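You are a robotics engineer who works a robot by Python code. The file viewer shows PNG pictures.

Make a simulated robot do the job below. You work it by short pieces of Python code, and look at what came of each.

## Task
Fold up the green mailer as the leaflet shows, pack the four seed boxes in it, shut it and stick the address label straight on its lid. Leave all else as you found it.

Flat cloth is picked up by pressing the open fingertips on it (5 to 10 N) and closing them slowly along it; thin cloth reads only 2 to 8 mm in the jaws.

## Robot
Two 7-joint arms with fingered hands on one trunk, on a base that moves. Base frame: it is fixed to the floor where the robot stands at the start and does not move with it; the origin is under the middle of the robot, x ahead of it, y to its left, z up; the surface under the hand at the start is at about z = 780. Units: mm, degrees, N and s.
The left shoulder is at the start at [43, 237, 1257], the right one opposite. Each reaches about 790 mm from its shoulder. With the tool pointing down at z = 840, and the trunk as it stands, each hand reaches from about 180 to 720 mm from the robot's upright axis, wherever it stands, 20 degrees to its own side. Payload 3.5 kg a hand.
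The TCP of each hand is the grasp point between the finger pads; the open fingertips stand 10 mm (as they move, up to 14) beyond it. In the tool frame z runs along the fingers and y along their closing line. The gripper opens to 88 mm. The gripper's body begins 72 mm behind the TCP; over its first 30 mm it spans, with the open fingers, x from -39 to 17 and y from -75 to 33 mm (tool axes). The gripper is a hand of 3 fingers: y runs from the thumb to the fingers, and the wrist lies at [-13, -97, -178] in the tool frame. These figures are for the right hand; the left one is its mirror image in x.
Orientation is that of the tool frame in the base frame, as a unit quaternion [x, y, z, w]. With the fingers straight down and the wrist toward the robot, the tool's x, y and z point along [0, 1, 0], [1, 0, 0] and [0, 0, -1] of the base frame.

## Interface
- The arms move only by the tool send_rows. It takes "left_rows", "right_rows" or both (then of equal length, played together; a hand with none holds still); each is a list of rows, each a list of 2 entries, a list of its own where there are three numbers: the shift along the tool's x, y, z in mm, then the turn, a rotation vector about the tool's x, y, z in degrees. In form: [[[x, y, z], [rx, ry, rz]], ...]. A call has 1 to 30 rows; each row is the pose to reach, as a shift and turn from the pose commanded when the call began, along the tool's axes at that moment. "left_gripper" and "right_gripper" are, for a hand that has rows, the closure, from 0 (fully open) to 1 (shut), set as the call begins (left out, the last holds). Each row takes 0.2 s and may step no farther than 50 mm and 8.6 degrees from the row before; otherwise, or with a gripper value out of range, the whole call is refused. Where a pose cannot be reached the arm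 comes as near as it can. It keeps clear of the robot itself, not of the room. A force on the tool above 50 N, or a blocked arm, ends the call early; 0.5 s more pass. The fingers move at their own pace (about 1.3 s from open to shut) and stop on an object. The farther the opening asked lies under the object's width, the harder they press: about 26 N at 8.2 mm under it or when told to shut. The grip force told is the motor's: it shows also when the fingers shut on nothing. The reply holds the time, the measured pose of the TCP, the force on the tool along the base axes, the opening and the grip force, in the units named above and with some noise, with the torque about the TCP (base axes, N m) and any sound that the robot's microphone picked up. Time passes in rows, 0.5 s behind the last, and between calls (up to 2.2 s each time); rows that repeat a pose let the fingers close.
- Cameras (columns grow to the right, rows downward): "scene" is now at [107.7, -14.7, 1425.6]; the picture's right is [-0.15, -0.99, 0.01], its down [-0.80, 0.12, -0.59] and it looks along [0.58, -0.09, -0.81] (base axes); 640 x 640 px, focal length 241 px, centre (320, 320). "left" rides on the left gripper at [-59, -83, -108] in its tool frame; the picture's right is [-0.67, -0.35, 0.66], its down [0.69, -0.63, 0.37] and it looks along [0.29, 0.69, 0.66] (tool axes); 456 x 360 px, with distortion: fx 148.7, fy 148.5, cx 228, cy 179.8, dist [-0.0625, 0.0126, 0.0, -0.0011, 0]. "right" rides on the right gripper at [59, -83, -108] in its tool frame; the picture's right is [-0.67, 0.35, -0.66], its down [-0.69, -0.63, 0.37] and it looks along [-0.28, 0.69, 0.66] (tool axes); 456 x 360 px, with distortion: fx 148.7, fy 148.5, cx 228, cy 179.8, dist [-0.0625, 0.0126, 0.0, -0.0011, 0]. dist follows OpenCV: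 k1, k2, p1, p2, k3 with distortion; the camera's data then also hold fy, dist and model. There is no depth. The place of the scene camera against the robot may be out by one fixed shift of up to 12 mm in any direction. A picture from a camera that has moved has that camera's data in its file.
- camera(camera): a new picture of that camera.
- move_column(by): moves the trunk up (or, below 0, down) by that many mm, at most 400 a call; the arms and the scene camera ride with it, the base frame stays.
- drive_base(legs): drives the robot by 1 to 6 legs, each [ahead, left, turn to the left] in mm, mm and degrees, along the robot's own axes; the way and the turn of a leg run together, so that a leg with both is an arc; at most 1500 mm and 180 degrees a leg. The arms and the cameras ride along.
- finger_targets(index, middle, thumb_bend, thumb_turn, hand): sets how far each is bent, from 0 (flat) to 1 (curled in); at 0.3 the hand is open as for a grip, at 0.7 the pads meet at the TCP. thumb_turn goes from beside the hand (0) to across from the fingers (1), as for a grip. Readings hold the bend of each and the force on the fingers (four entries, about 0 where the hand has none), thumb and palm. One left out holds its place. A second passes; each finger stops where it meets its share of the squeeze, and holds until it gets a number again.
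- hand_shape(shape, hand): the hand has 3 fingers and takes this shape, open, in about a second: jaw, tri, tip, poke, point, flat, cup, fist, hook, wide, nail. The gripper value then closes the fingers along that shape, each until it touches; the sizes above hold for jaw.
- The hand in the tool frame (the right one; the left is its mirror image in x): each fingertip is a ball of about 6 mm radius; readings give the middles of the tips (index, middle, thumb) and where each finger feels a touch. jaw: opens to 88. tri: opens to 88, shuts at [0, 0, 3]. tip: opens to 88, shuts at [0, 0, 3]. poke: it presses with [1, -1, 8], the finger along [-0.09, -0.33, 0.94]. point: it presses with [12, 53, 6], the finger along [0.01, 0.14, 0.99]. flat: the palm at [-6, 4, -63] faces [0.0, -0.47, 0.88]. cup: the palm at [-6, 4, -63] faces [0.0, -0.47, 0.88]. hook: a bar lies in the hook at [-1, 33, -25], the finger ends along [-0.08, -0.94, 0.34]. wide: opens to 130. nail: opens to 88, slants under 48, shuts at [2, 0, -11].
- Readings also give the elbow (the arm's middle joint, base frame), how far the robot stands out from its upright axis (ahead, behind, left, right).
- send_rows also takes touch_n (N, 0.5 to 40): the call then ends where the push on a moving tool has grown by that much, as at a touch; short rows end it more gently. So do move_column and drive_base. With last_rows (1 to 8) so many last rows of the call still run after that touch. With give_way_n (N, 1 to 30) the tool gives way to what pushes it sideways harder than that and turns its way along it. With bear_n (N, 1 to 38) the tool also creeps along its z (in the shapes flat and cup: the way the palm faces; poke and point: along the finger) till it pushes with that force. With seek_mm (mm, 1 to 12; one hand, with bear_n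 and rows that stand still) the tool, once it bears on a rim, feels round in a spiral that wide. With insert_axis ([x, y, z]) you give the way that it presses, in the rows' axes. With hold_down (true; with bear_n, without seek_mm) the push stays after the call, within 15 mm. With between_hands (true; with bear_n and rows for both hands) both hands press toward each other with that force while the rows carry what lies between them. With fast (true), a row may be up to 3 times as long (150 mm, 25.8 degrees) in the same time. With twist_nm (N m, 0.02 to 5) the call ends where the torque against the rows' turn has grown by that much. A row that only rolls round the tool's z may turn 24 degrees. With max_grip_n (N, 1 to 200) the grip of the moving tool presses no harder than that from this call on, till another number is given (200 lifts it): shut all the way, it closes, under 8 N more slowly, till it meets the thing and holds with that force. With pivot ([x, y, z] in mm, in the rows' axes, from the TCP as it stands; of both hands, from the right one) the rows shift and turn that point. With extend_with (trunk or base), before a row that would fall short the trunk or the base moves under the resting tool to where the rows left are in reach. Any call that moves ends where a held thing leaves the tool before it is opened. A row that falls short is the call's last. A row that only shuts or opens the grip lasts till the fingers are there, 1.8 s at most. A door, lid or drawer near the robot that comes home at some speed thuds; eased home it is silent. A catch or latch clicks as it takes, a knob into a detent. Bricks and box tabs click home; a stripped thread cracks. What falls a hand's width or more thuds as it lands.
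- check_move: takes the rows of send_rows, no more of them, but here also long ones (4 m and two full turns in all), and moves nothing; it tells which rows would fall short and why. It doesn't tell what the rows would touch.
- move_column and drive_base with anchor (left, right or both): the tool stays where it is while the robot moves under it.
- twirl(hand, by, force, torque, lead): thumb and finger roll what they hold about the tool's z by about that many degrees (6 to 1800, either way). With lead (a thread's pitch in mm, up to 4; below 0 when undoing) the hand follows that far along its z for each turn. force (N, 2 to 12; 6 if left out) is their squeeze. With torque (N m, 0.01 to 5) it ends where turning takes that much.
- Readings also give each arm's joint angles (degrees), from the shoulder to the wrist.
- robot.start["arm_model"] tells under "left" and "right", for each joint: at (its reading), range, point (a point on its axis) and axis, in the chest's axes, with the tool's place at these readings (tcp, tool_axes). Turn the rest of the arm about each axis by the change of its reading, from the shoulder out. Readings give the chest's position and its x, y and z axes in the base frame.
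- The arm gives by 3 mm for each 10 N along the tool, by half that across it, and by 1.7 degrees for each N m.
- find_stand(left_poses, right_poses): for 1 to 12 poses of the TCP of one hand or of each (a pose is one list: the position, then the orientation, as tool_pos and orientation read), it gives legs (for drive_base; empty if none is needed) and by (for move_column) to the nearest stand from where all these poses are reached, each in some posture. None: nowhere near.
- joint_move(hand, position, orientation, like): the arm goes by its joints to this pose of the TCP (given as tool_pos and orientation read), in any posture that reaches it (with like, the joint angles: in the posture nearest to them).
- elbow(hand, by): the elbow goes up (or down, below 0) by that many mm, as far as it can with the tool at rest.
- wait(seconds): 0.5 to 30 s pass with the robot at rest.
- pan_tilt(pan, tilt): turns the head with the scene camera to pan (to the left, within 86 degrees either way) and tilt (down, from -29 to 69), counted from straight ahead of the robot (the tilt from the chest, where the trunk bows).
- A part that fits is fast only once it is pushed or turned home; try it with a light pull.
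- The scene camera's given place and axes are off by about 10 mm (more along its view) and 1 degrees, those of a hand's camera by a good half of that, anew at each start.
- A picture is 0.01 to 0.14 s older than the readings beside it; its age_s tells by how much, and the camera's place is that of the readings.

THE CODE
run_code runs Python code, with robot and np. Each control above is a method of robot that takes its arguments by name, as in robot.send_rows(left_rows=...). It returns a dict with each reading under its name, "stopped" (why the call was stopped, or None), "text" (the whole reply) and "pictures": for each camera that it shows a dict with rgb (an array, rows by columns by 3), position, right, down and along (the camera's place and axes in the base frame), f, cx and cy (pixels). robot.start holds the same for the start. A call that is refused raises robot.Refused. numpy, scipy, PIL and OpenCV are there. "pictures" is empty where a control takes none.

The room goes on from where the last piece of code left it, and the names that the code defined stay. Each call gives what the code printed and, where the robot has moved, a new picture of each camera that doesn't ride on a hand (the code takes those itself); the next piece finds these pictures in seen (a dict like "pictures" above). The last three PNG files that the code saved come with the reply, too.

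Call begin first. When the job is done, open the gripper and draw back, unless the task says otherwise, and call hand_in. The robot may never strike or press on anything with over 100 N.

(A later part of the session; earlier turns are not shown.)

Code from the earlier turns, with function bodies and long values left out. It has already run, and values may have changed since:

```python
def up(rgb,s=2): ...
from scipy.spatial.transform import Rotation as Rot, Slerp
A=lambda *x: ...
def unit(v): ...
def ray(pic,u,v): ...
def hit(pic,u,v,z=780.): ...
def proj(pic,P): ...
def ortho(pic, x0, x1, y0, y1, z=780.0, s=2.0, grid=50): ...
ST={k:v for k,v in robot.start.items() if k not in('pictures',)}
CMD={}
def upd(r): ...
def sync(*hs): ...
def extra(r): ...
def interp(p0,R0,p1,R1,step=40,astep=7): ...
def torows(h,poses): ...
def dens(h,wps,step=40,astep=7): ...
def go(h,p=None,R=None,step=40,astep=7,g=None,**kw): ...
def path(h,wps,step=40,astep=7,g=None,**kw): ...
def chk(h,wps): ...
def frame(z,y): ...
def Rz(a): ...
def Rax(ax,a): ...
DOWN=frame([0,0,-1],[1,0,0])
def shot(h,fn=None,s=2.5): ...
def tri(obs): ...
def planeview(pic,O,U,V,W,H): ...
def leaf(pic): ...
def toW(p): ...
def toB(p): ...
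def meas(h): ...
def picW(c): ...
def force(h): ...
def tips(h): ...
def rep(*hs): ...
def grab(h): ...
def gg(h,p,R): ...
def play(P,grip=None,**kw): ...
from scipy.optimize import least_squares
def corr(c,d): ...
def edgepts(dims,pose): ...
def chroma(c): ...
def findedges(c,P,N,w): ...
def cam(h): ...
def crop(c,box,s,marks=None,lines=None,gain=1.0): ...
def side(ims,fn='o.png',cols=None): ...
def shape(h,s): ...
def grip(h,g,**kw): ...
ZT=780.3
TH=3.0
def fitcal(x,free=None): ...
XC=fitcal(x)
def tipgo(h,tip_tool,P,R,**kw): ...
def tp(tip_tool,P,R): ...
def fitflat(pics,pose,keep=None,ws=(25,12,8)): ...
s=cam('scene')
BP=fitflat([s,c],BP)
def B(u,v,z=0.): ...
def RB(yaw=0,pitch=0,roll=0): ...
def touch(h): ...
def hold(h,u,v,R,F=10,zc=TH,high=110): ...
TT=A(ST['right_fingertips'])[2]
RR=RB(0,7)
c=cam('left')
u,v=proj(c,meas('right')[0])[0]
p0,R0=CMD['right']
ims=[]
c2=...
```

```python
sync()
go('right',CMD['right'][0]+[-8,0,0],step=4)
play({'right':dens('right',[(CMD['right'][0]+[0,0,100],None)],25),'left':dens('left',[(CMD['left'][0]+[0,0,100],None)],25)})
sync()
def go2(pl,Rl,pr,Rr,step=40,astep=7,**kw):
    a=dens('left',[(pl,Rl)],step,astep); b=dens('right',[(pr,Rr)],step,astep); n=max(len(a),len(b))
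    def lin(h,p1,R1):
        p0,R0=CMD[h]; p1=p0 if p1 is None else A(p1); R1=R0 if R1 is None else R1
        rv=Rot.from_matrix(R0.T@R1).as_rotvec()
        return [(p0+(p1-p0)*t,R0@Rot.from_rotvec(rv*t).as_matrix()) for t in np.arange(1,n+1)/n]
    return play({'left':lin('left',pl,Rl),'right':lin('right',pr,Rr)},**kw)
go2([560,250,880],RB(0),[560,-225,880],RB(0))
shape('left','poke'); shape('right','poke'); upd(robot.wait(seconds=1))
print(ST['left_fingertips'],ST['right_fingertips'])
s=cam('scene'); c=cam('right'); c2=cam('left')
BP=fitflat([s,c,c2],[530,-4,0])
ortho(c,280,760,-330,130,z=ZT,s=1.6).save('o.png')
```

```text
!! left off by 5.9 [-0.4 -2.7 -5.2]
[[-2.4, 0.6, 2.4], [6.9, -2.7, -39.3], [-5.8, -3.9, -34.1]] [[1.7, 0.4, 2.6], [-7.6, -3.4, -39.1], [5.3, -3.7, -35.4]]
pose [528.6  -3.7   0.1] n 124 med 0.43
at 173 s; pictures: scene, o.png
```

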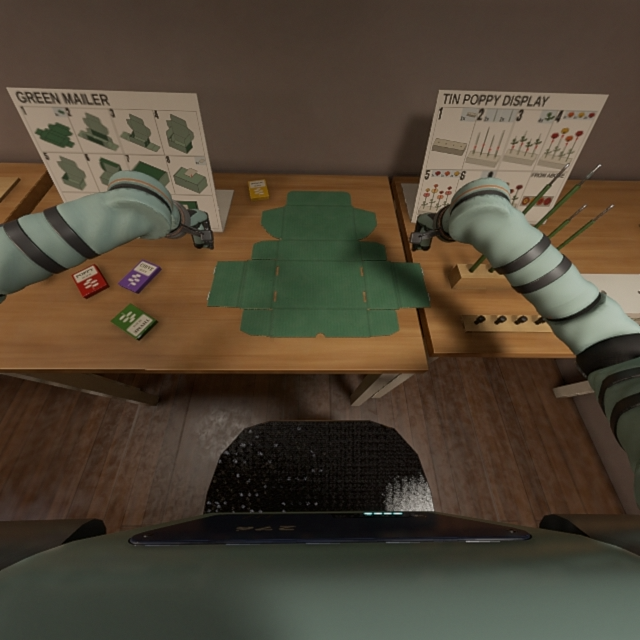

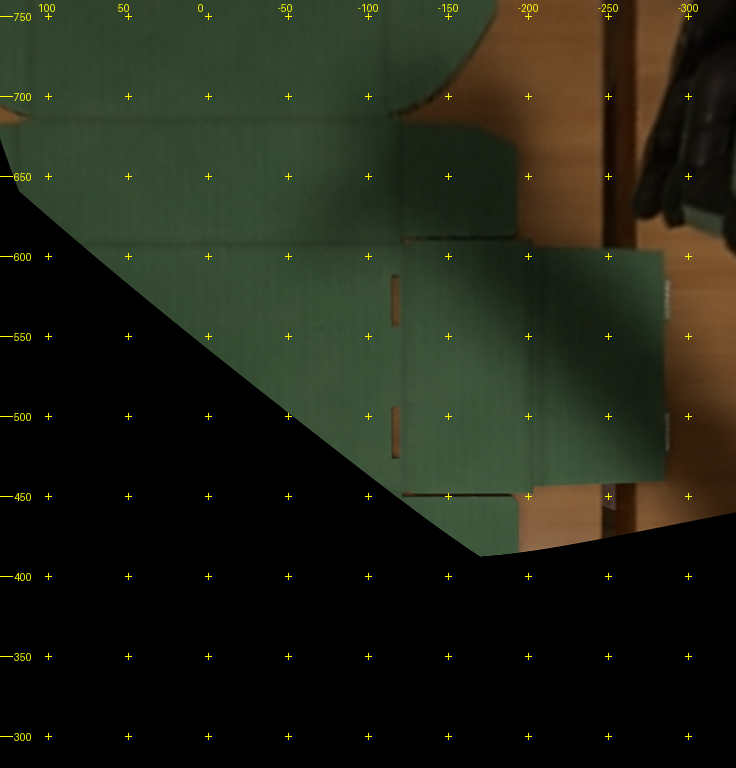

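```python
PK={'left':A(-1.8,0.5,2.6),'right':A(1.8,0.5,2.6)}
Rp_l=RB(-15); Rp_r=RB(15)
pl_=lambda z: tp(PK['left'],B(86.5,228,z),Rp_l)[0]
pr_=lambda z: tp(PK['right'],B(91,-203,z),Rp_r)[0]
go2(pl_(70),Rp_l,pr_(70),Rp_r)
go2(pl_(16),Rp_l,pr_(16),Rp_r,step=15)
go('left',pl_(0),step=1.5,touch_n=1.5); go('right',pr_(0),step=1.5,touch_n=1.5)
play({'left':[CMD['left']]*6,'right':[CMD['right']]*6},bear_n=2)
rep(); print(touch('left'),touch('right'))
d=A(-35,22,0)
go2(CMD['left'][0]+d,None,CMD['right'][0]+d,None,step=4,bear_n=2)
rep(); print(touch('left'),touch('right'))
s=cam('scene')
ortho(s,200,950,-400,500,z=ZT+TH,s=1.0).save('o.png')
```

```text
>> stopped in row 8 (left hand): the force on the tool changed by as much as was asked; the commanded pose now lies on the row's line, as far along as the tool got
   >> stopped in row 8 (right hand): the force on the tool changed by as much as was asked; the commanded pose now lies on the row's line, as far along as the tool got
t=181.4 stopped=None
 left p=[614.4 225.4 789.1] z=[ 0. -0. -1.] y=[ 0.96 -0.26  0.  ] F=[ 0.3 -0.3  3.6] gap=0.0 grip=0.0 ff=[2.6, 0.0, 0.1, 0.0, 0.0, 0.0] J=[55, 50, -54, 80, 64, -56, 45]
    tips=[[613.6, 223.5, 787.0], [613.5, 232.8, 828.4], [609.8, 222.0, 823.1]]
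 right p=[ 620.5 -208.3  788.8] z=[-0.  0. -1.] y=[ 0.96  0.26 -0.  ] F=[-0.6 -0.5  2.7] gap=0.0 grip=0.0 ff=[2.5, 0.1, 0.1, 0.1, 0.0, 0.0] J=[47, 38, -35, 78, 59, -68, 38]
    tips=[[621.2, -205.6, 786.7], [619.3, -216.6, 827.9], [616.2, -204.7, 823.7]]
[([-3.7, 1.1, 9.4], [614.5, 221.5, 779.7]), None, None] [([3.7, 2.5, 9.0], [621.9, -204.1, 779.8]), None, None]
t=184.1 stopped=None
 left p=[580.6 249.4 790.7] z=[ 0.  0. -1.] y=[ 0.96 -0.26  0.  ] F=[0.4 0.3 0.5] gap=0.0 grip=0.0 ff=[1.2, 0.0, 0.0, 0.0, 0.1, 0.1] J=[50, 56, -53, 90, 63, -56, 48]
    tips=[[580.5, 246.8, 787.7], [579.8, 256.8, 830.0], [576.0, 246.0, 824.7]]
 right p=[ 585.5 -186.5  790. ] z=[-0. -0. -1.] y=[ 0.96  0.26 -0.  ] F=[ 0.  -1.6  4.1] gap=0.0 grip=0.1 ff=[4.5, 0.0, 0.0, 0.1, 0.1, 0.0] J=[43, 38, -35, 89, 55, -73, 47]
    tips=[[584.9, -184.6, 789.1], [584.3, -194.7, 829.1], [581.2, -182.8, 824.9]]
[([-2.2, 0.7, 7.5], [580.7, 247.1, 783.2]), None, None] [([1.6, -0.8, 7.5], [584.3, -185.2, 782.5]), None, None]
at 184 s; pictures: scene, o.png
```

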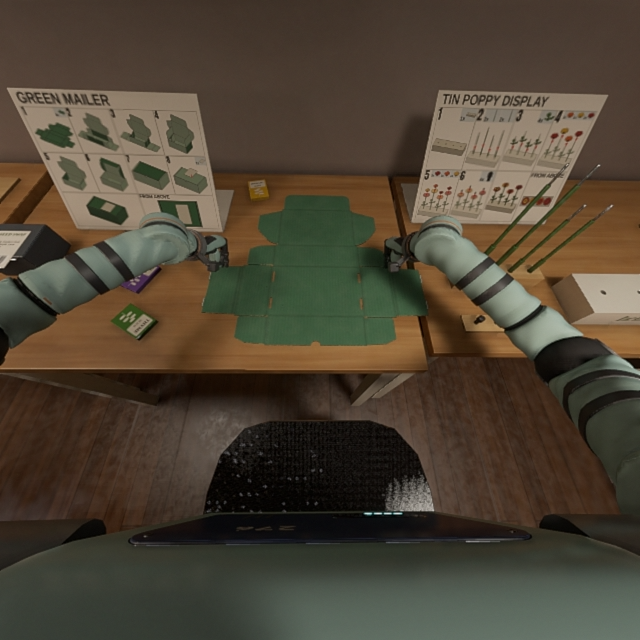

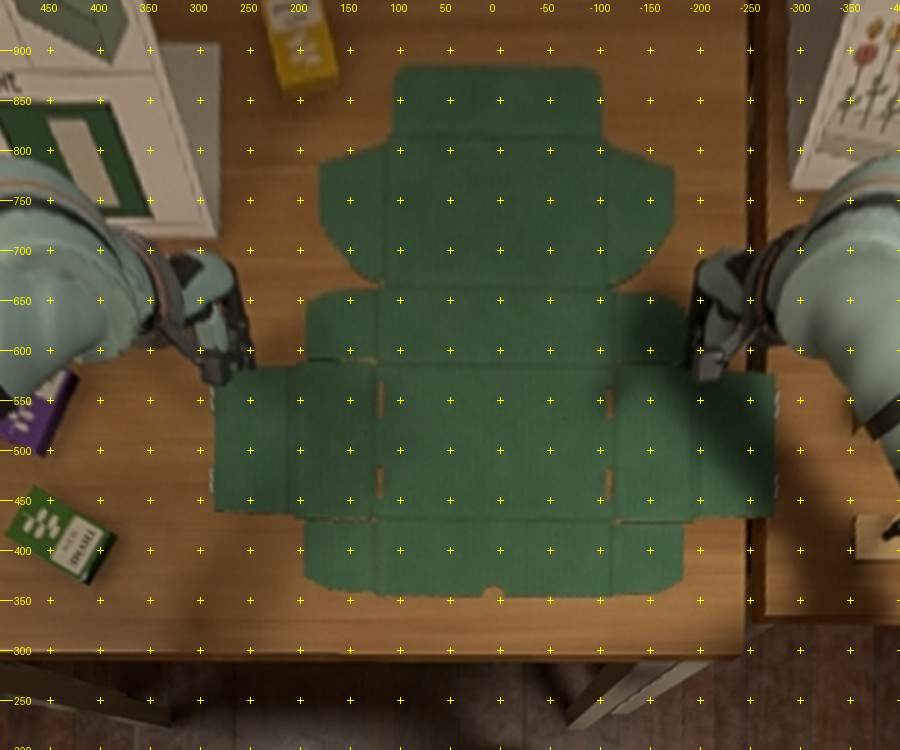

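```python
go2(CMD['left'][0]+[0,0,15],None,CMD['right'][0]+[0,0,15],None,step=10)
s=cam('scene'); BP=fitflat([s],[508,5,0])
go2(pl_(16),Rp_l,pr_(16),Rp_r,step=15)
go('left',pl_(0),step=1.5,touch_n=2); go('right',pr_(0),step=1.5,touch_n=2)
play({'left':[CMD['left']]*8,'right':[CMD['right']]*8},bear_n=6)
print(touch('left')[0],touch('right')[0],force('left'),force('right'))
for k in range(3):
    d=A(-12,8,0)
    go2(CMD['left'][0]+d,None,CMD['right'][0]+d,None,step=2,bear_n=6)
    print(touch('left')[0],touch('right')[0],force('left').round(1),force('right').round(1))
    s=cam('scene'); BP=fitflat([s],BP+[-8,4,0])
```

```text
pose [507.8   5.7  -0.5] n 71 med 0.44
   >> stopped in row 9 (left hand): the force on the tool changed by as much as was asked; the commanded pose now lies on the row's line, as far along as the tool got
   >> stopped in row 9 (right hand): the force on the tool changed by as much as was asked; the commanded pose now lies on the row's line, as far along as the tool got
([-4.6, 3.8, 9.6], [598.8, 229.8, 779.8]) ([4.4, 3.8, 9.5], [598.9, -195.5, 780.2]) [ 0.94845647 -0.74190992  4.        ] [ 1.71548259 -0.19266414  5.5       ]
([-3.3, 1.3, 7.7], [583.8, 239.7, 780.2]) ([4.0, 2.0, 7.7], [585.2, -190.5, 780.1]) [ 1.8 -1.   4.8] [ 1.7 -2.   6. ]
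pose [502.7   8.7  -0.6] n 64 med 0.43
([-3.7, 8.5, 10.3], [579.6, 244.5, 779.5]) ([3.5, 8.2, 9.6], [580.3, -181.7, 780.5]) [ 1.4 -1.6  5.6] [ 1.6 -2.   7.5]
pose [496.   14.7  -0.9] n 67 med 0.42
([-3.4, 2.0, 8.8], [560.6, 255.7, 779.4]) ([3.3, 5.7, 8.7], [566.3, -173.2, 780.7]) [ 2.  -0.7  5.7] [ 1.5 -1.2  5. ]
pose [480.   19.3  -0.2] n 69 med 0.47
at 198 s; pictures: scene
```

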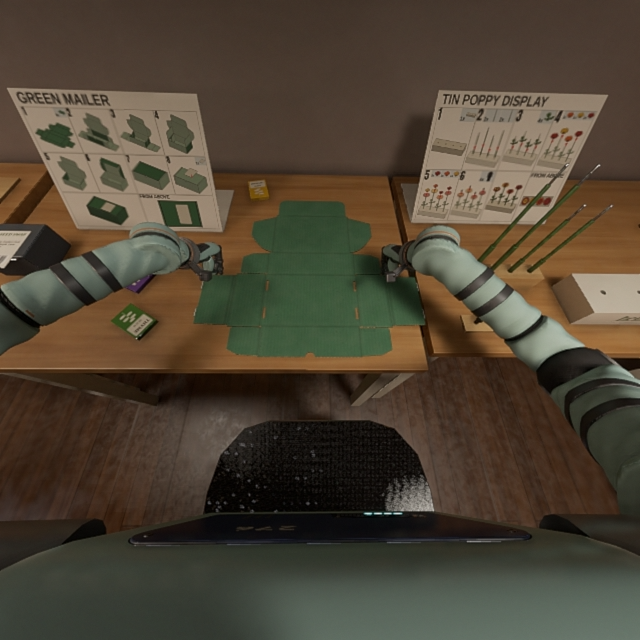

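```python
for k in range(2):
    d=A(-36,19,0)
    go2(CMD['left'][0]+d,None,CMD['right'][0]+d,None,step=2.5,bear_n=6)
    print(touch('left')[0],touch('right')[0],force('left').round(1),force('right').round(1))
    s=cam('scene'); BP=fitflat([s],BP+[-36,18,0])
go2(CMD['left'][0]+[4,0,10],None,CMD['right'][0]+[4,-3,10],None,step=5)
go2(CMD['left'][0]+[0,0,110],None,CMD['right'][0]+[0,0,110],None,step=30); sync()
s=cam('scene'); BP=fitflat([s],BP)
ortho(s,200,950,-400,500,z=ZT+TH,s=1.0).save('o.png')
```

```text
([-3.9, 3.5, 9.2], [526.7, 274.3, 780.0]) ([2.6, 6.2, 8.3], [529.0, -154.4, 782.2]) [ 1.7 -0.9  4. ] [ 2.4 -1.6  5.6]
pose [446.3  38.6  -0.4] n 52 med 0.56
([-3.9, 3.7, 8.7], [491.2, 292.4, 780.4]) ([4.6, 4.5, 8.5], [492.2, -134.5, 781.3]) [ 1.  -0.5  5.1] [ 1.3 -0.3  2.9]
pose [410.3  57.9  -0.3] n 52 med 0.61
   !! right off by 3.7 [-1.7  0.5 -3.2]
pose [409.8  57.8  -0.3] n 67 med 0.6
at 209 s; pictures: scene, o.png
```

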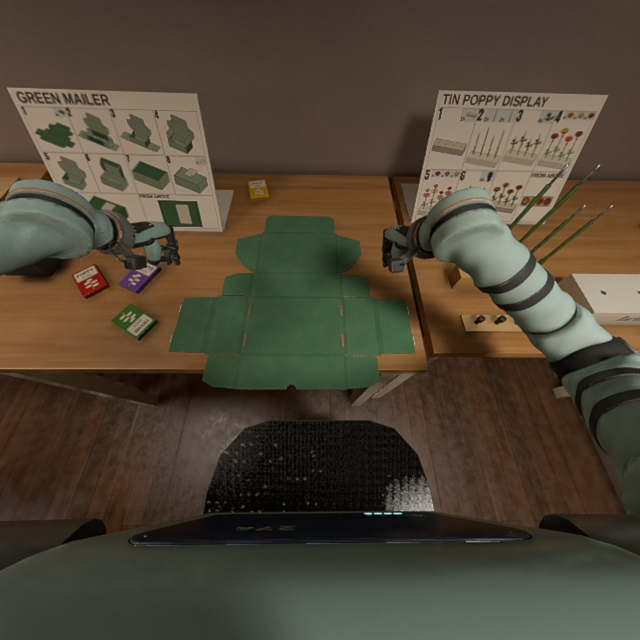

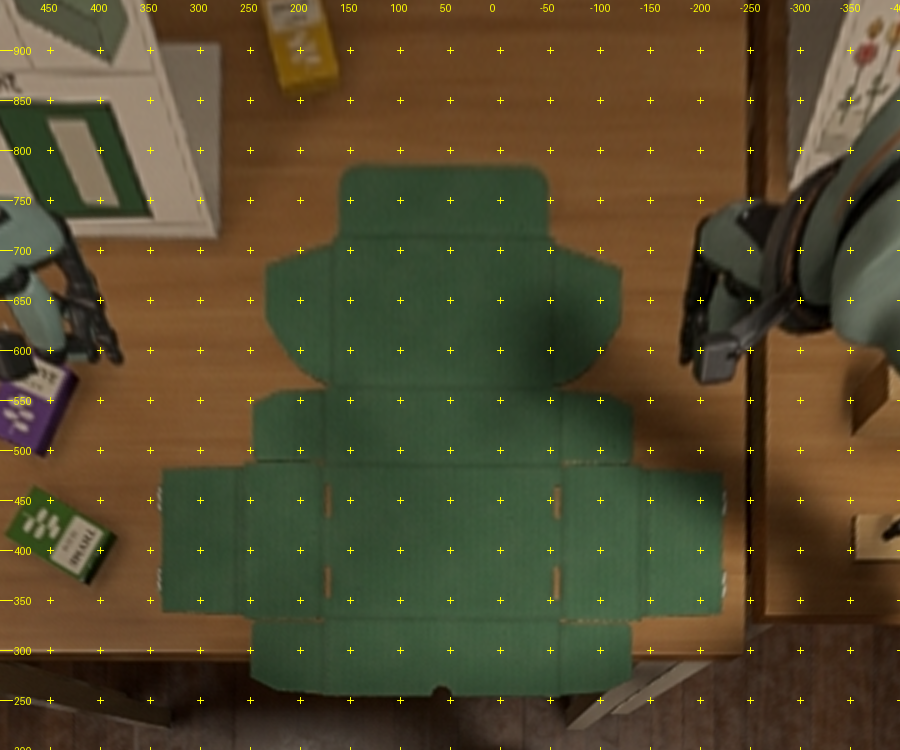

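```python
def robotW():
    x,y,a=ST['robot x, y, heading']; return toW([x,y,0])[:2].round(1),round(a+3.6,2)
def drive(dx,dy,da=0,**kw):
    r=upd(robot.drive_base(legs=[[dx,dy,da]],**kw)); extra(r); sync(); print('robot',robotW())
drive(-110,58)
HU=77.; HV=121.; HW=76.5
ANG=dict(f=0,b=0,efl=0,efr=0,ebl=0,ebr=0,sl=0,sr=0,rl=0,rr=0,l=0,dl=0,dr=0,t=0)
def Tm(p,R=np.eye(3)):
    T=np.eye(4); T[:3,:3]=R; T[:3,3]=p; return T
def frames(a=None,bp=None):
    # each panel frame: x away from its hinge, y along the hinge, z the inner face's normal
    a={**ANG,**(a or {})}; bp=BP if bp is None else bp
    def ch(T,p,yaw,ang): return T@Tm(p,Rz(yaw)@Rax([0,1,0],-ang))
    F={'base':Tm([bp[0],bp[1],ZT+TH/2],Rz(bp[2]))}
    F['f']=ch(F['base'],[-HU,0,0],180,a['f']); F['b']=ch(F['base'],[HU,0,0],0,a['b'])
    F['efl']=ch(F['f'],[0,-117.5,0],-90,a['efl']); F['efr']=ch(F['f'],[0,117.5,0],90,a['efr'])
    F['ebl']=ch(F['b'],[0,117.5,0],90,a['ebl']); F['ebr']=ch(F['b'],[0,-117.5,0],-90,a['ebr'])
    for k,s in(('l',1),('r',-1)):
        F['s'+k]=ch(F['base'],[0,s*HV,0],s*90,a['s'+k])
        F['m'+k]=ch(F['s'+k],[78,0,0],0,a['r'+k]/2); F['r'+k]=ch(F['m'+k],[7.5,0,0],0,a['r'+k]/2)
    F['l']=ch(F['b'],[HW,0,0],0,a['l'])
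    F['dl']=ch(F['l'],[0,109.5,0],90,a['dl']); F['dr']=ch(F['l'],[0,-109.5,0],-90,a['dr'])
    F['t']=ch(F['l'],[150,0,0],0,a['t'])
    return F
_ear=[(0,2),(72.5,3),(72.5,58),(50,70),(0,74)]
_dust=[(0,3),(20,12),(45,35),(67,66),(67,121),(0,145)]
mir=lambda P:[(x,-y) for x,y in P]
OUT={'base':[(-HU,-HV),(-HU,HV),(HU,HV),(HU,-HV)],
 'f':[(0,-117.5),(HW,-117.5),(HW,-11),(67,-6),(67,6),(HW,11),(HW,117.5),(0,117.5)],'b':[(0,-117.5),(HW,-117.5),(HW,117.5),(0,117.5)],
 'efl':_ear,'efr':mir(_ear),'ebl':mir(_ear),'ebr':_ear,
 'sl':[(0,-77),(78,-77),(78,77),(0,77)],'sr':[(0,-77),(78,-77),(78,77),(0,77)],
 'rl':[(0,-74),(73.5,-71.5),(73.5,71.5),(0,74)],'rr':[(0,-74),(73.5,-71.5),(73.5,71.5),(0,74)],
 'l':[(0,-109.5),(150,-109.5),(150,109.5),(0,109.5)],'dl':mir(_dust),'dr':_dust,
 't':[(0,-104.6),(56,-104.6),(70,-90),(70,90),(56,104.6),(0,104.6)]}
def PP(k,x,y,z=0,a=None): return (frames(a)[k]@A(x,y,z,1))[:3]
def wire(a=None,bp=None,only=None):
    F=frames(a,bp)
    return [[(F[k]@A(x,y,0,1))[:3] for x,y in P+P[:1]] for k,P in OUT.items() if only is None or k in only]
def look(c,a=None,size=760,pad=25,gain=1.3,only=None,w=True,ctr=None):
    L=wire(a,only=only); Q=np.concatenate([np.array(l) for l in L]); uv=proj(c,Q); H,W=c['rgb'].shape[:2]
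    uv=uv[uv[:,0]>-5e3]
    x0,y0=np.maximum(uv.min(0)-pad,0); x1,y1=np.minimum(uv.max(0)+pad,[W,H])
    return crop(c,(x0,y0,x1,y1),size/max(x1-x0,y1-y0),None,L if w else None,gain)
shape('left','jaw'); grip('left',0.5)
shape('right','nail'); grip('right',0.55)
hold('left',18,62,RB(-75),F=12)
TT=A(ST['right_fingertips'])[2]; print(ST['right_fingertips'])
RR=RB(10,24)
chk('right',[tp(TT,B(-175,-55,60),RR),tp(TT,B(-175,-55,-10),RR),tp(TT,B(-140,-55,-10),RR),tp(TT,B(-77,-55,62),RR)])
s=cam('scene'); look(s,size=900).save('o.png')
```

```text
robot (array([-110.6,   56.5]), 0.2)
   >> stopped in row 7 (left hand): the force on the tool changed by as much as was asked; the commanded pose now lies on the row's line, as far along as the tool got
[[1.4, 25.4, -10.2], [-8.4, -2.3, -40.4], [-0.6, -25.6, -12.8]]
every row is in reach
right fingertips at the last pose, as now bent (base frame): [[381.0, -469.0, 861.0], [344.0, -482.0, 876.0], [334.0, -475.0, 842.0]]
at 223 s; pictures: scene, o.png
```

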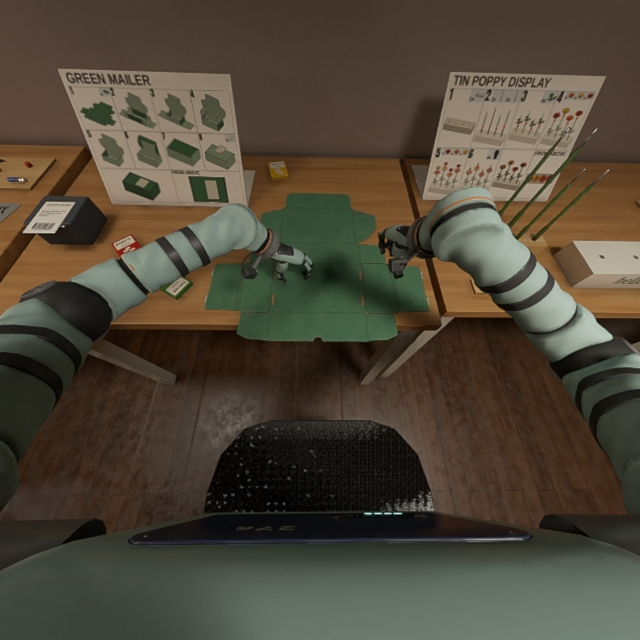

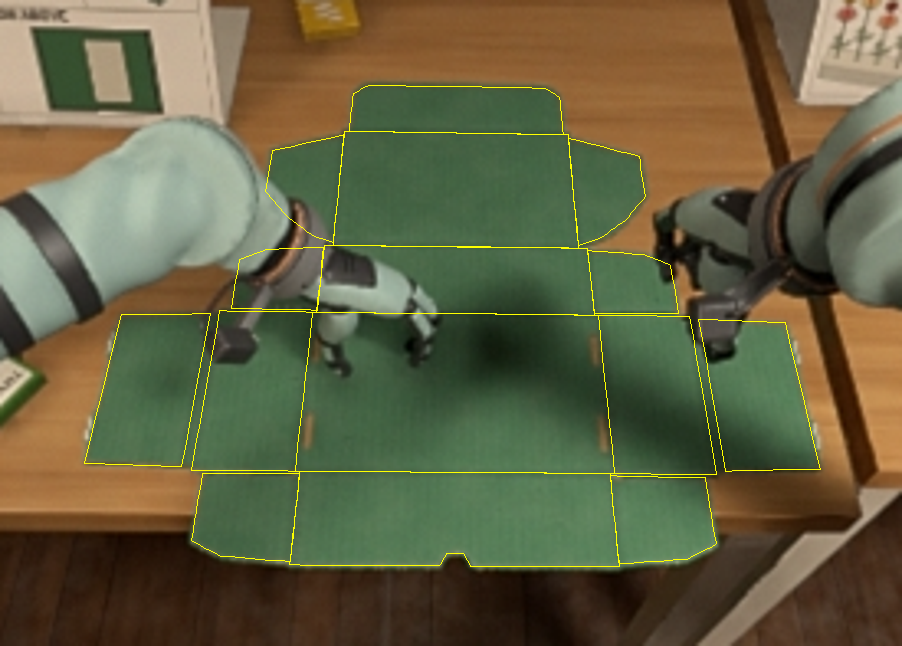

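```python
RR=RB(10,30)
path('right',[tp(TT,B(-178,-55,70),RR),tp(TT,B(-178,-55,-10),RR)],step=25)
tipgo('right',TT,B(-143,-55,-10),RR,step=8,touch_n=3)
rep('right')
def arc(h,tt,k,key,r,y,a0,a1,Rf,off=-7.5,da=5,base=None,**kw):
    n=max(1,int(np.ceil(abs(a1-a0)/da))); W=[]
    for a in np.linspace(a0,a1,n+1)[1:]:
        R=Rf(a) if callable(Rf) else Rf
        W.append(tp(tt,PP(k,r(a) if callable(r) else r,y,off,{**(base or {}),key:a}),R))
    return path(h,W,**kw)
Rf=lambda a: RB(10,30-15*min(a,90)/90)
ims=[]
for a0,a1 in((-3,30),(30,60),(60,90)):
    arc('right',TT,'f','f',65,55,a0,a1,Rf,da=4)
    r=upd(robot.wait(seconds=.6))
    print(a1,force('right').round(2),ST['right_finger forces'],touch('right')[2],force('left').round(1))
ims.append(look(cam('left'),{'f':90},only=['f','efl','efr','base']))
ims.append(look(cam('scene'),{'f':90},only=['f','efl','efr','base']))
side(ims)
```

```text
t=228.1 stopped=None
 right p=[295.    7.2 770.8] z=[ 0.49  0.09 -0.87] y=[0.85 0.15 0.5 ] F=[-0.1  0.2 -0.7] gap=39.4 grip=0.0 ff=[0.1, 0.1, 0.0, 0.0, 0.0, 0.0] J=[25, 32, -67, 119, -13, -84, 102]
    tips=[[311.4, 11.5, 792.3], [274.6, -4.8, 804.6], [267.0, 1.8, 769.1]]
30 [-2.61 -1.57 -3.8 ] [0.1, 0.0, 0.0, 0.0, 3.9, 0.0] ([0.1, -23.7, -14.9], [271.9, 5.7, 810.9]) [ 0.9  0.1 11.2]
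60 [-2.31 -3.15 -3.  ] [0.0, 0.0, 0.0, 0.0, 4.4, 0.0] ([4.8, -22.1, -13.0], [294.4, 10.6, 834.4]) [ 1.5  0.5 11.4]
90 [-2.62 -1.37 -2.2 ] [0.1, 0.0, 0.1, 0.0, 2.9, 0.0] ([4.1, -21.6, -9.8], [326.6, 8.6, 845.0]) [ 0.8 -1.  12.6]
at 236 s; pictures: scene, o.png
```

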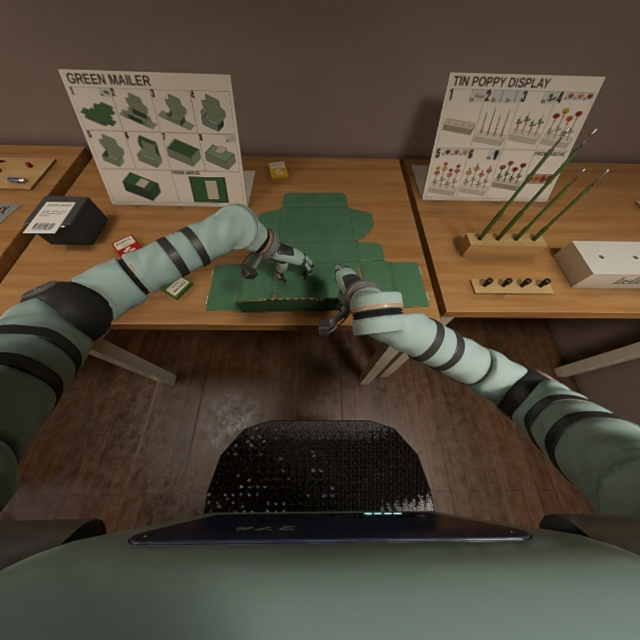

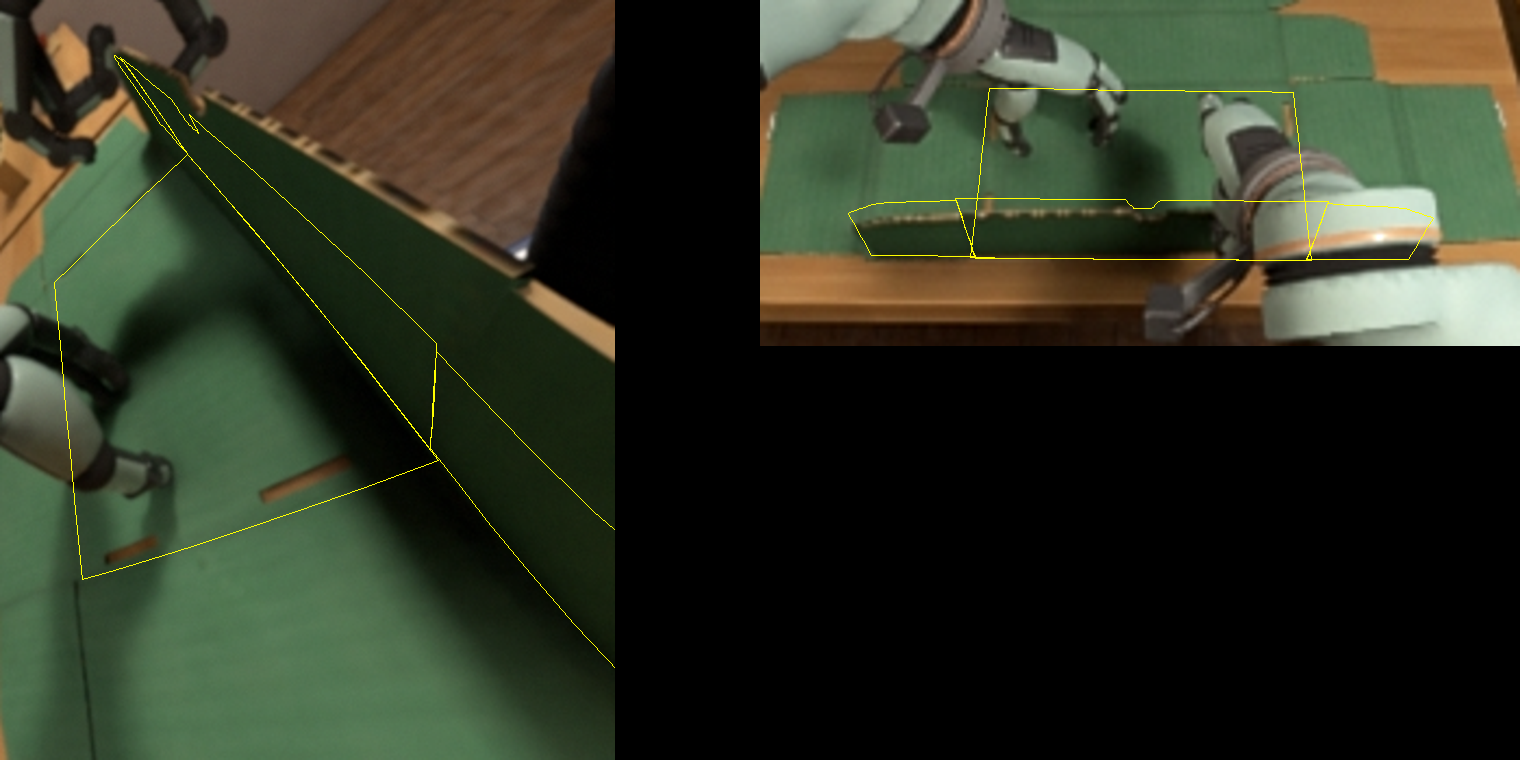

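```python
arc('right',TT,'f','f',65,55,90,35,Rf,da=6)
print(force('right').round(2),ST['right_finger forces'])
s=cam('scene'); c=cam('left')
BP=fitflat([s,c],BP,keep=lambda P:P[:,0]>-78,ws=(12,8))
def multi(c,key,vals,only,size=760,base=None,pad=20,gain=1.4):
    L=sum([wire({**(base or {}),key:v},only=only) for v in vals],[])
    Q=np.concatenate([np.array(l) for l in L]); uv=proj(c,Q); uv=uv[uv[:,0]>-5e3]; H,W=c['rgb'].shape[:2]
    x0,y0=np.maximum(uv.min(0)-pad,0); x1,y1=np.minimum(uv.max(0)+pad,[W,H])
    return crop(c,(x0,y0,x1,y1),size/max(x1-x0,y1-y0),None,L,gain)
side([multi(c,'f',[40,55,70],['f']),multi(s,'f',[40,55,70],['efl'],pad=40)])
```

```text
[-0.04  0.7   0.5 ] [0.0, 0.4, 0.1, 0.1, 0.0, 0.0]
pose [414.4  56.5   1.6] n 45 med 0.71
at 239 s; pictures: scene, o.png
```

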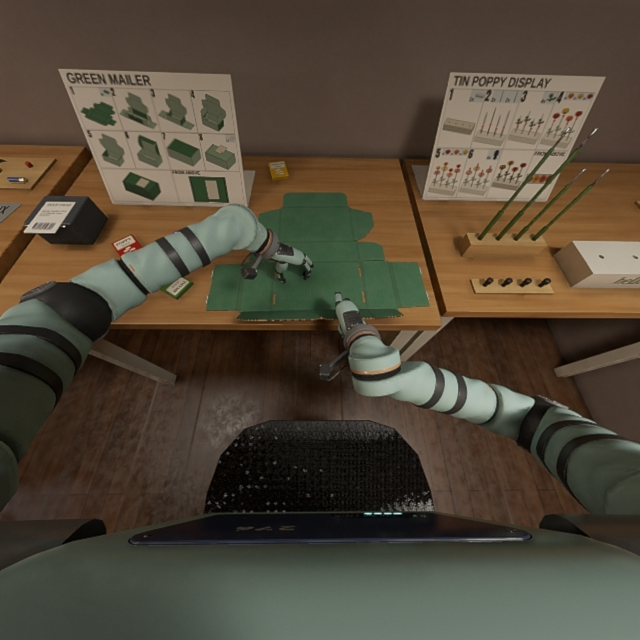

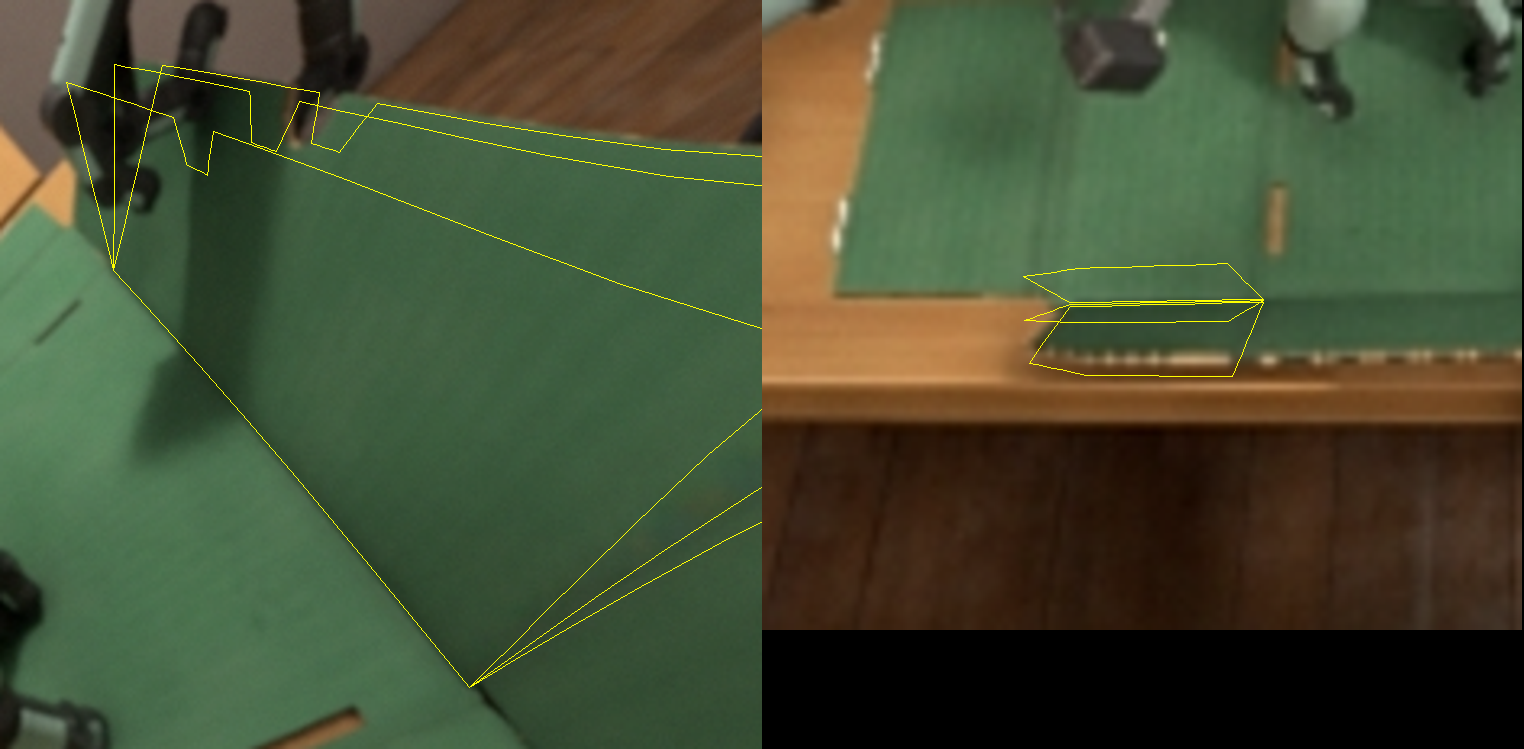

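```python
go('right',CMD['right'][0]+[-12,0,40],step=10)
go('right',CMD['right'][0]+[-20,0,40],RB(10,10),step=20)
shape('right','point'); upd(robot.wait(seconds=1)); print(ST['right_fingertips'])
PT={'right':A(ST['right_fingertips'])[0]}; PT['left']=PT['right']*[-1,1,1]
sync(); play({'left':[CMD['left']]*7},bear_n=18,hold_down=True)
s=cam('scene'); c=cam('left')
side([multi(c,'f',[40,55,70],['f']),multi(s,'f',[40,55,70],['efl'],pad=40)],'a.png')
RR=RB(10,0)
path('right',[tp(PT['right'],B(-160,-25,100),RR),tp(PT['right'],B(-160,-25,46),RR)],step=25)
for u,z in((-110,50),(-84,56),(-62,58),(-45,54)):
    tipgo('right',PT['right'],B(u,-25,z),RR,step=5)
    print(u,force('right').round(2),ST['right_finger forces'],touch('right')[0],force('left').round(1))
s=cam('scene'); c=cam('left')
BP=fitflat([s,c],BP,keep=lambda P:P[:,0]>-78,ws=(12,8))
side([multi(c,'f',[110,120,130],['f']),multi(s,'f',[110,120,130],['efl'],pad=40)])
```

```text
[[12.1, 52.8, -0.1], [-7.2, -6.2, -48.2], [15.4, 26.5, -22.9]]
-110 [-1.15 -0.77  0.2 ] [1.8, 0.0, 0.1, 0.1, 0.0, 0.0] ([10.0, 55.8, -21.0], [308.1, 27.2, 850.8]) [ 0.9 -1.1 18.8]
-84 [-3.16  0.9  -2.2 ] [3.7, 0.1, 0.1, 0.0, 0.0, 0.0] ([8.7, 56.0, -1.6], [333.5, 27.5, 837.2]) [-0.7 -0.7 19.2]
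-62 [-4.14 -1.16  0.4 ] [4.1, 0.1, 0.1, 0.0, 0.0, 0.0] ([9.1, 60.3, 2.2], [358.9, 28.8, 837.3]) [ 1.3  0.1 19.3]
   !! right off by 3.7 [-2.6  2.6  0.6]
-45 [-5.51 -0.05  1.  ] [4.4, 0.0, 0.0, 0.1, 0.0, 0.0] ([8.8, 59.7, 2.9], [374.9, 31.3, 831.8]) [ 0.5  0.1 18.9]
pose [414.6  56.4   1.7] n 42 med 0.55
at 255 s; pictures: scene, a.png, o.png
```

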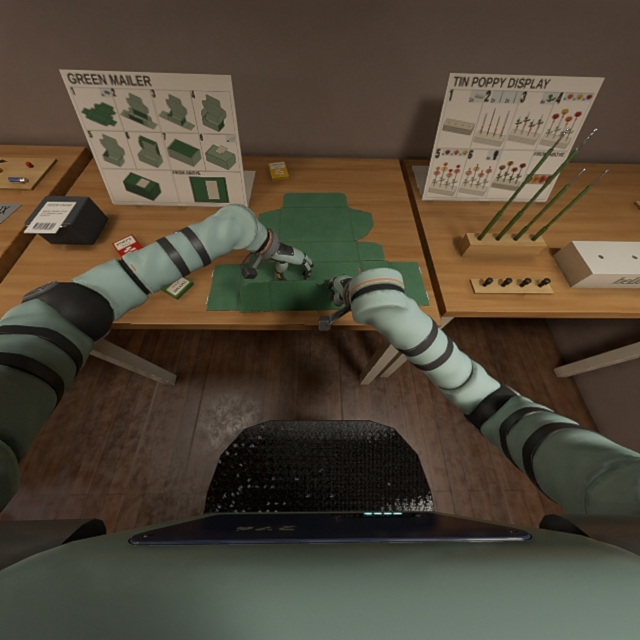

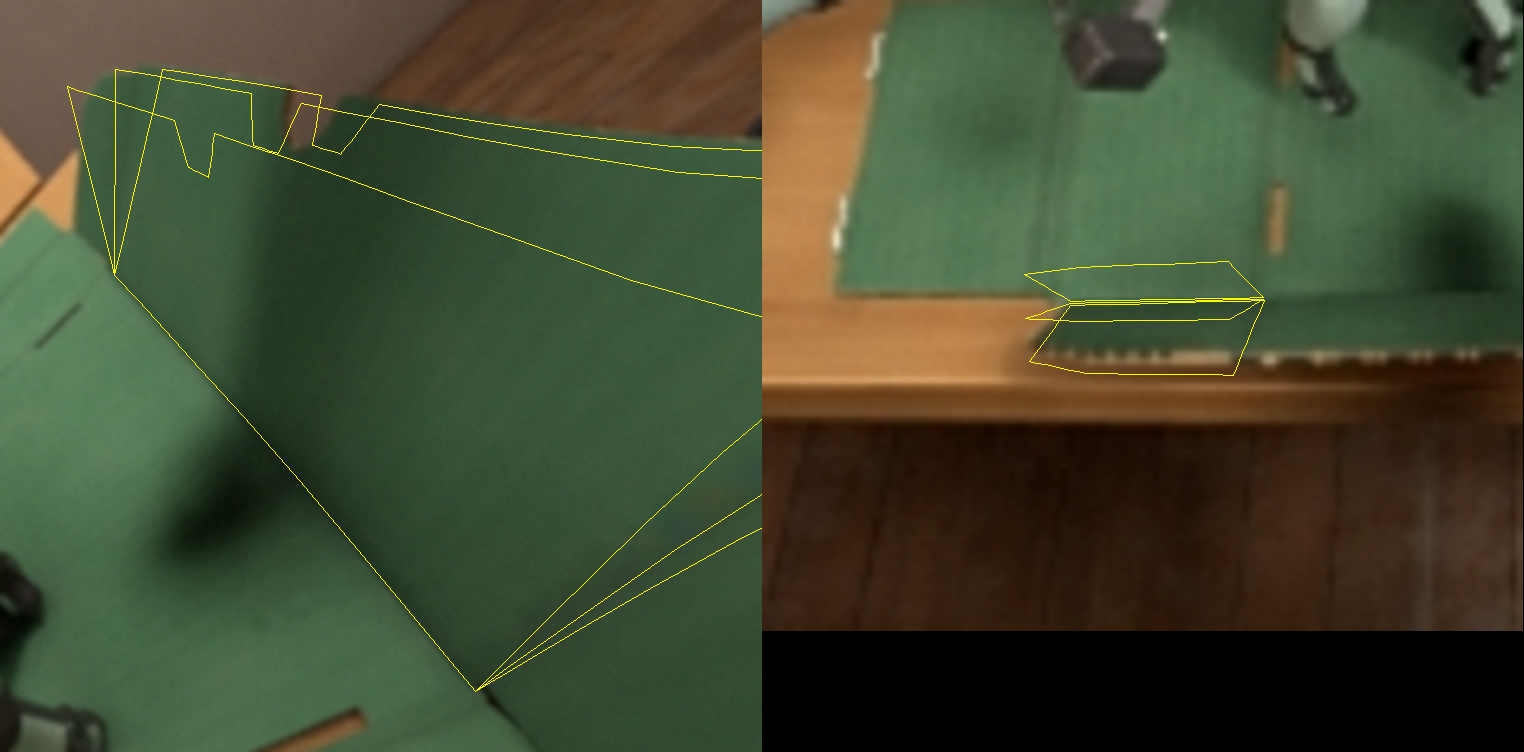

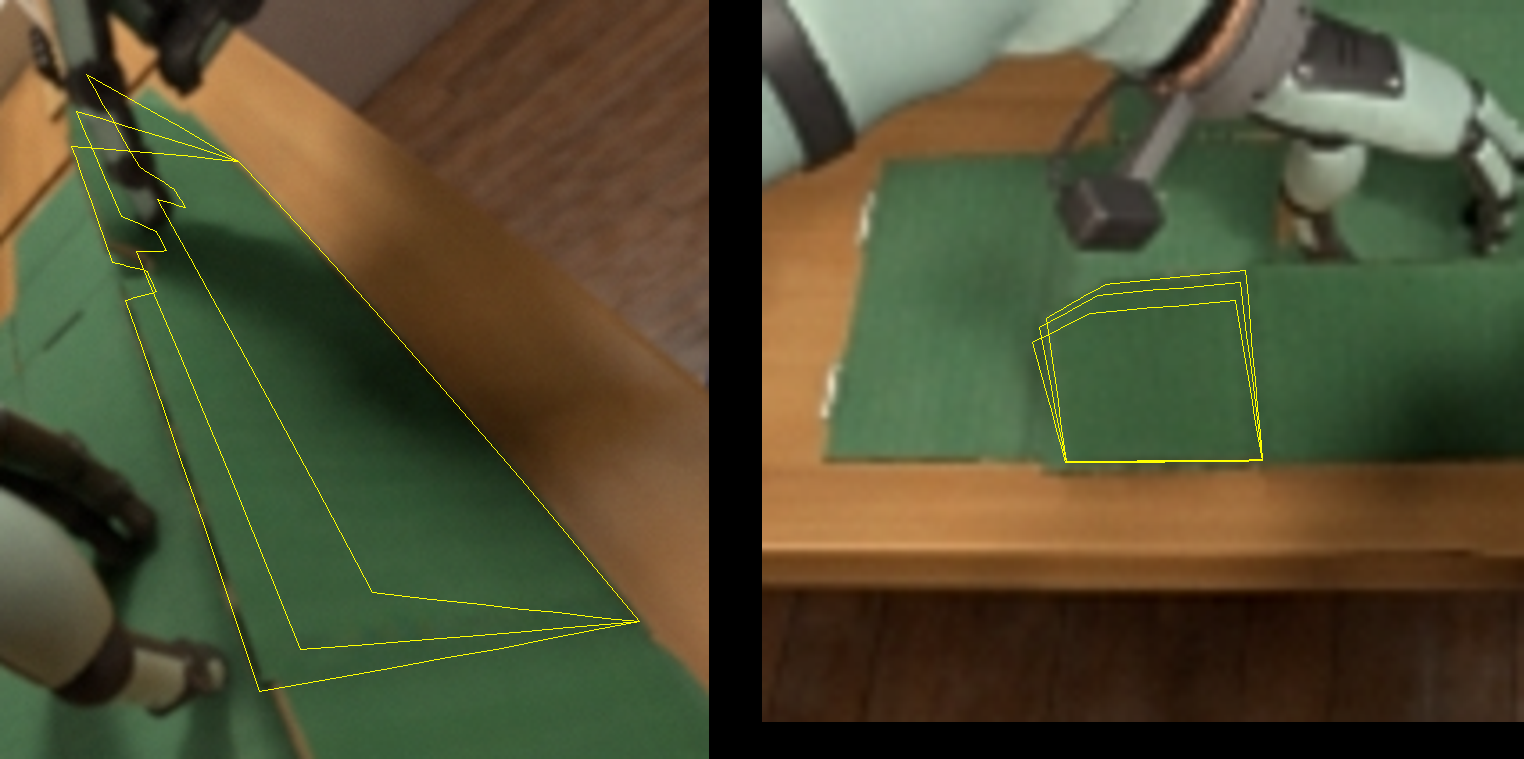

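```python
import inspect
def frames(a=None,bp=None):
    a={**ANG,**(a or {})}; bp=BP if bp is None else bp
    def ch(T,p,yaw,ang): return T@Tm(p,Rz(yaw)@Rax([0,1,0],-ang))
    F={'base':Tm([bp[0],bp[1],ZT+TH],Rz(bp[2]))}
    F['f']=ch(F['base'],[-HU,0,0],180,a['f']); F['b']=ch(F['base'],[HU,0,0],0,a['b'])
    F['efl']=ch(F['f'],[0,-117.5,0],-90,a['efl']); F['efr']=ch(F['f'],[0,117.5,0],90,a['efr'])
    F['ebl']=ch(F['b'],[0,117.5,0],90,a['ebl']); F['ebr']=ch(F['b'],[0,-117.5,0],-90,a['ebr'])
    for k,s in(('l',1),('r',-1)):
        F['s'+k]=ch(F['base'],[0,s*HV,0],s*90,a['s'+k])
        F['m'+k]=ch(F['s'+k],[78,0,0],0,a['r'+k]/2); F['r'+k]=ch(F['m'+k],[7.5,0,0],0,a['r'+k]/2)
    F['l']=ch(F['b'],[HW,0,0],0,a['l'])
    F['dl']=ch(F['l'],[0,109.5,0],90,a['dl']); F['dr']=ch(F['l'],[0,-109.5,0],-90,a['dr'])
    F['t']=ch(F['l'],[150,0,0],0,a['t'])
    return F
tipgo('right',PT['right'],B(-125,-25,56),RR,step=6); sync('right')
go('right',CMD['right'][0]+[0,-60,60],step=20)
c0=cam('left')
upd(robot.wait(seconds=5))
s=cam('scene'); c=cam('left')
side([multi(c0,'f',[80,90,100],['f']),multi(c,'f',[80,90,100],['f'])])
```

```text
>> right hand out of reach, approached as far as the arm can: row 5 (row 5: joint 4 at its end (1 is at the shoulder); short by 6.0 mm and 0.0 degrees)
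at 265 s; pictures: scene, o.png
```

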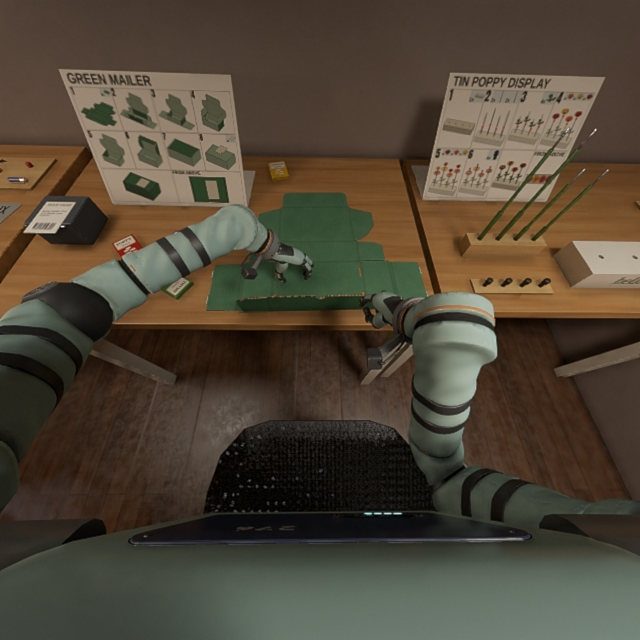

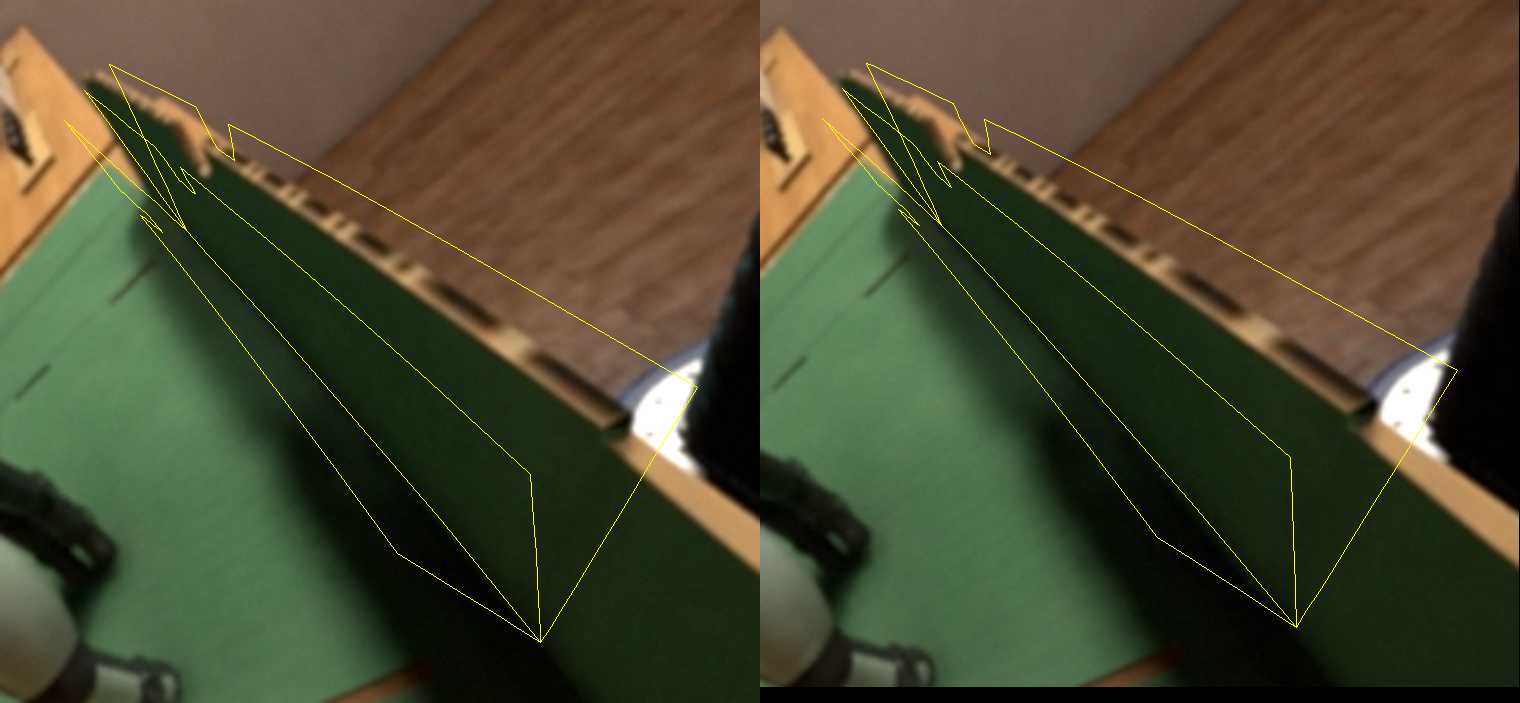

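```python
path('right',[tp(PT['right'],B(-115,-25,90),RR),tp(PT['right'],B(-105,-25,58),RR)],step=20)
path('right',[tp(PT['right'],B(-62,-25,58),RR),tp(PT['right'],B(-45,-25,54),RR),tp(PT['right'],B(-41,-25,50.5),RR)],step=5)
print(force('right').round(2),touch('right')[0])
path('right',[tp(PT['right'],B(-62,-25,58),RR),tp(PT['right'],B(-110,-25,60),RR)],step=6); sync('right')
go('right',CMD['right'][0]+[20,-20,70],step=20)
s=cam('scene'); c=cam('left')
BP=fitflat([s,c],BP,keep=lambda P:P[:,0]>-78,ws=(12,8))
multi(c,'f',[80,90,100],['f'],size=500).save('o.png')
```

```text
!! right off by 3.2 [ 1.3 -1.3 -2.6]
   !! right off by 4.6 [-2.6  3.3  1.9]
[-3.16  0.8   0.5 ] ([8.9, 57.7, 4.2], [377.2, 31.2, 828.3])
   !! right off by 3.3 [-0.6  2.3  2.3]
pose [415.   56.4   1.8] n 33 med 0.5
at 274 s; pictures: scene, o.png
```

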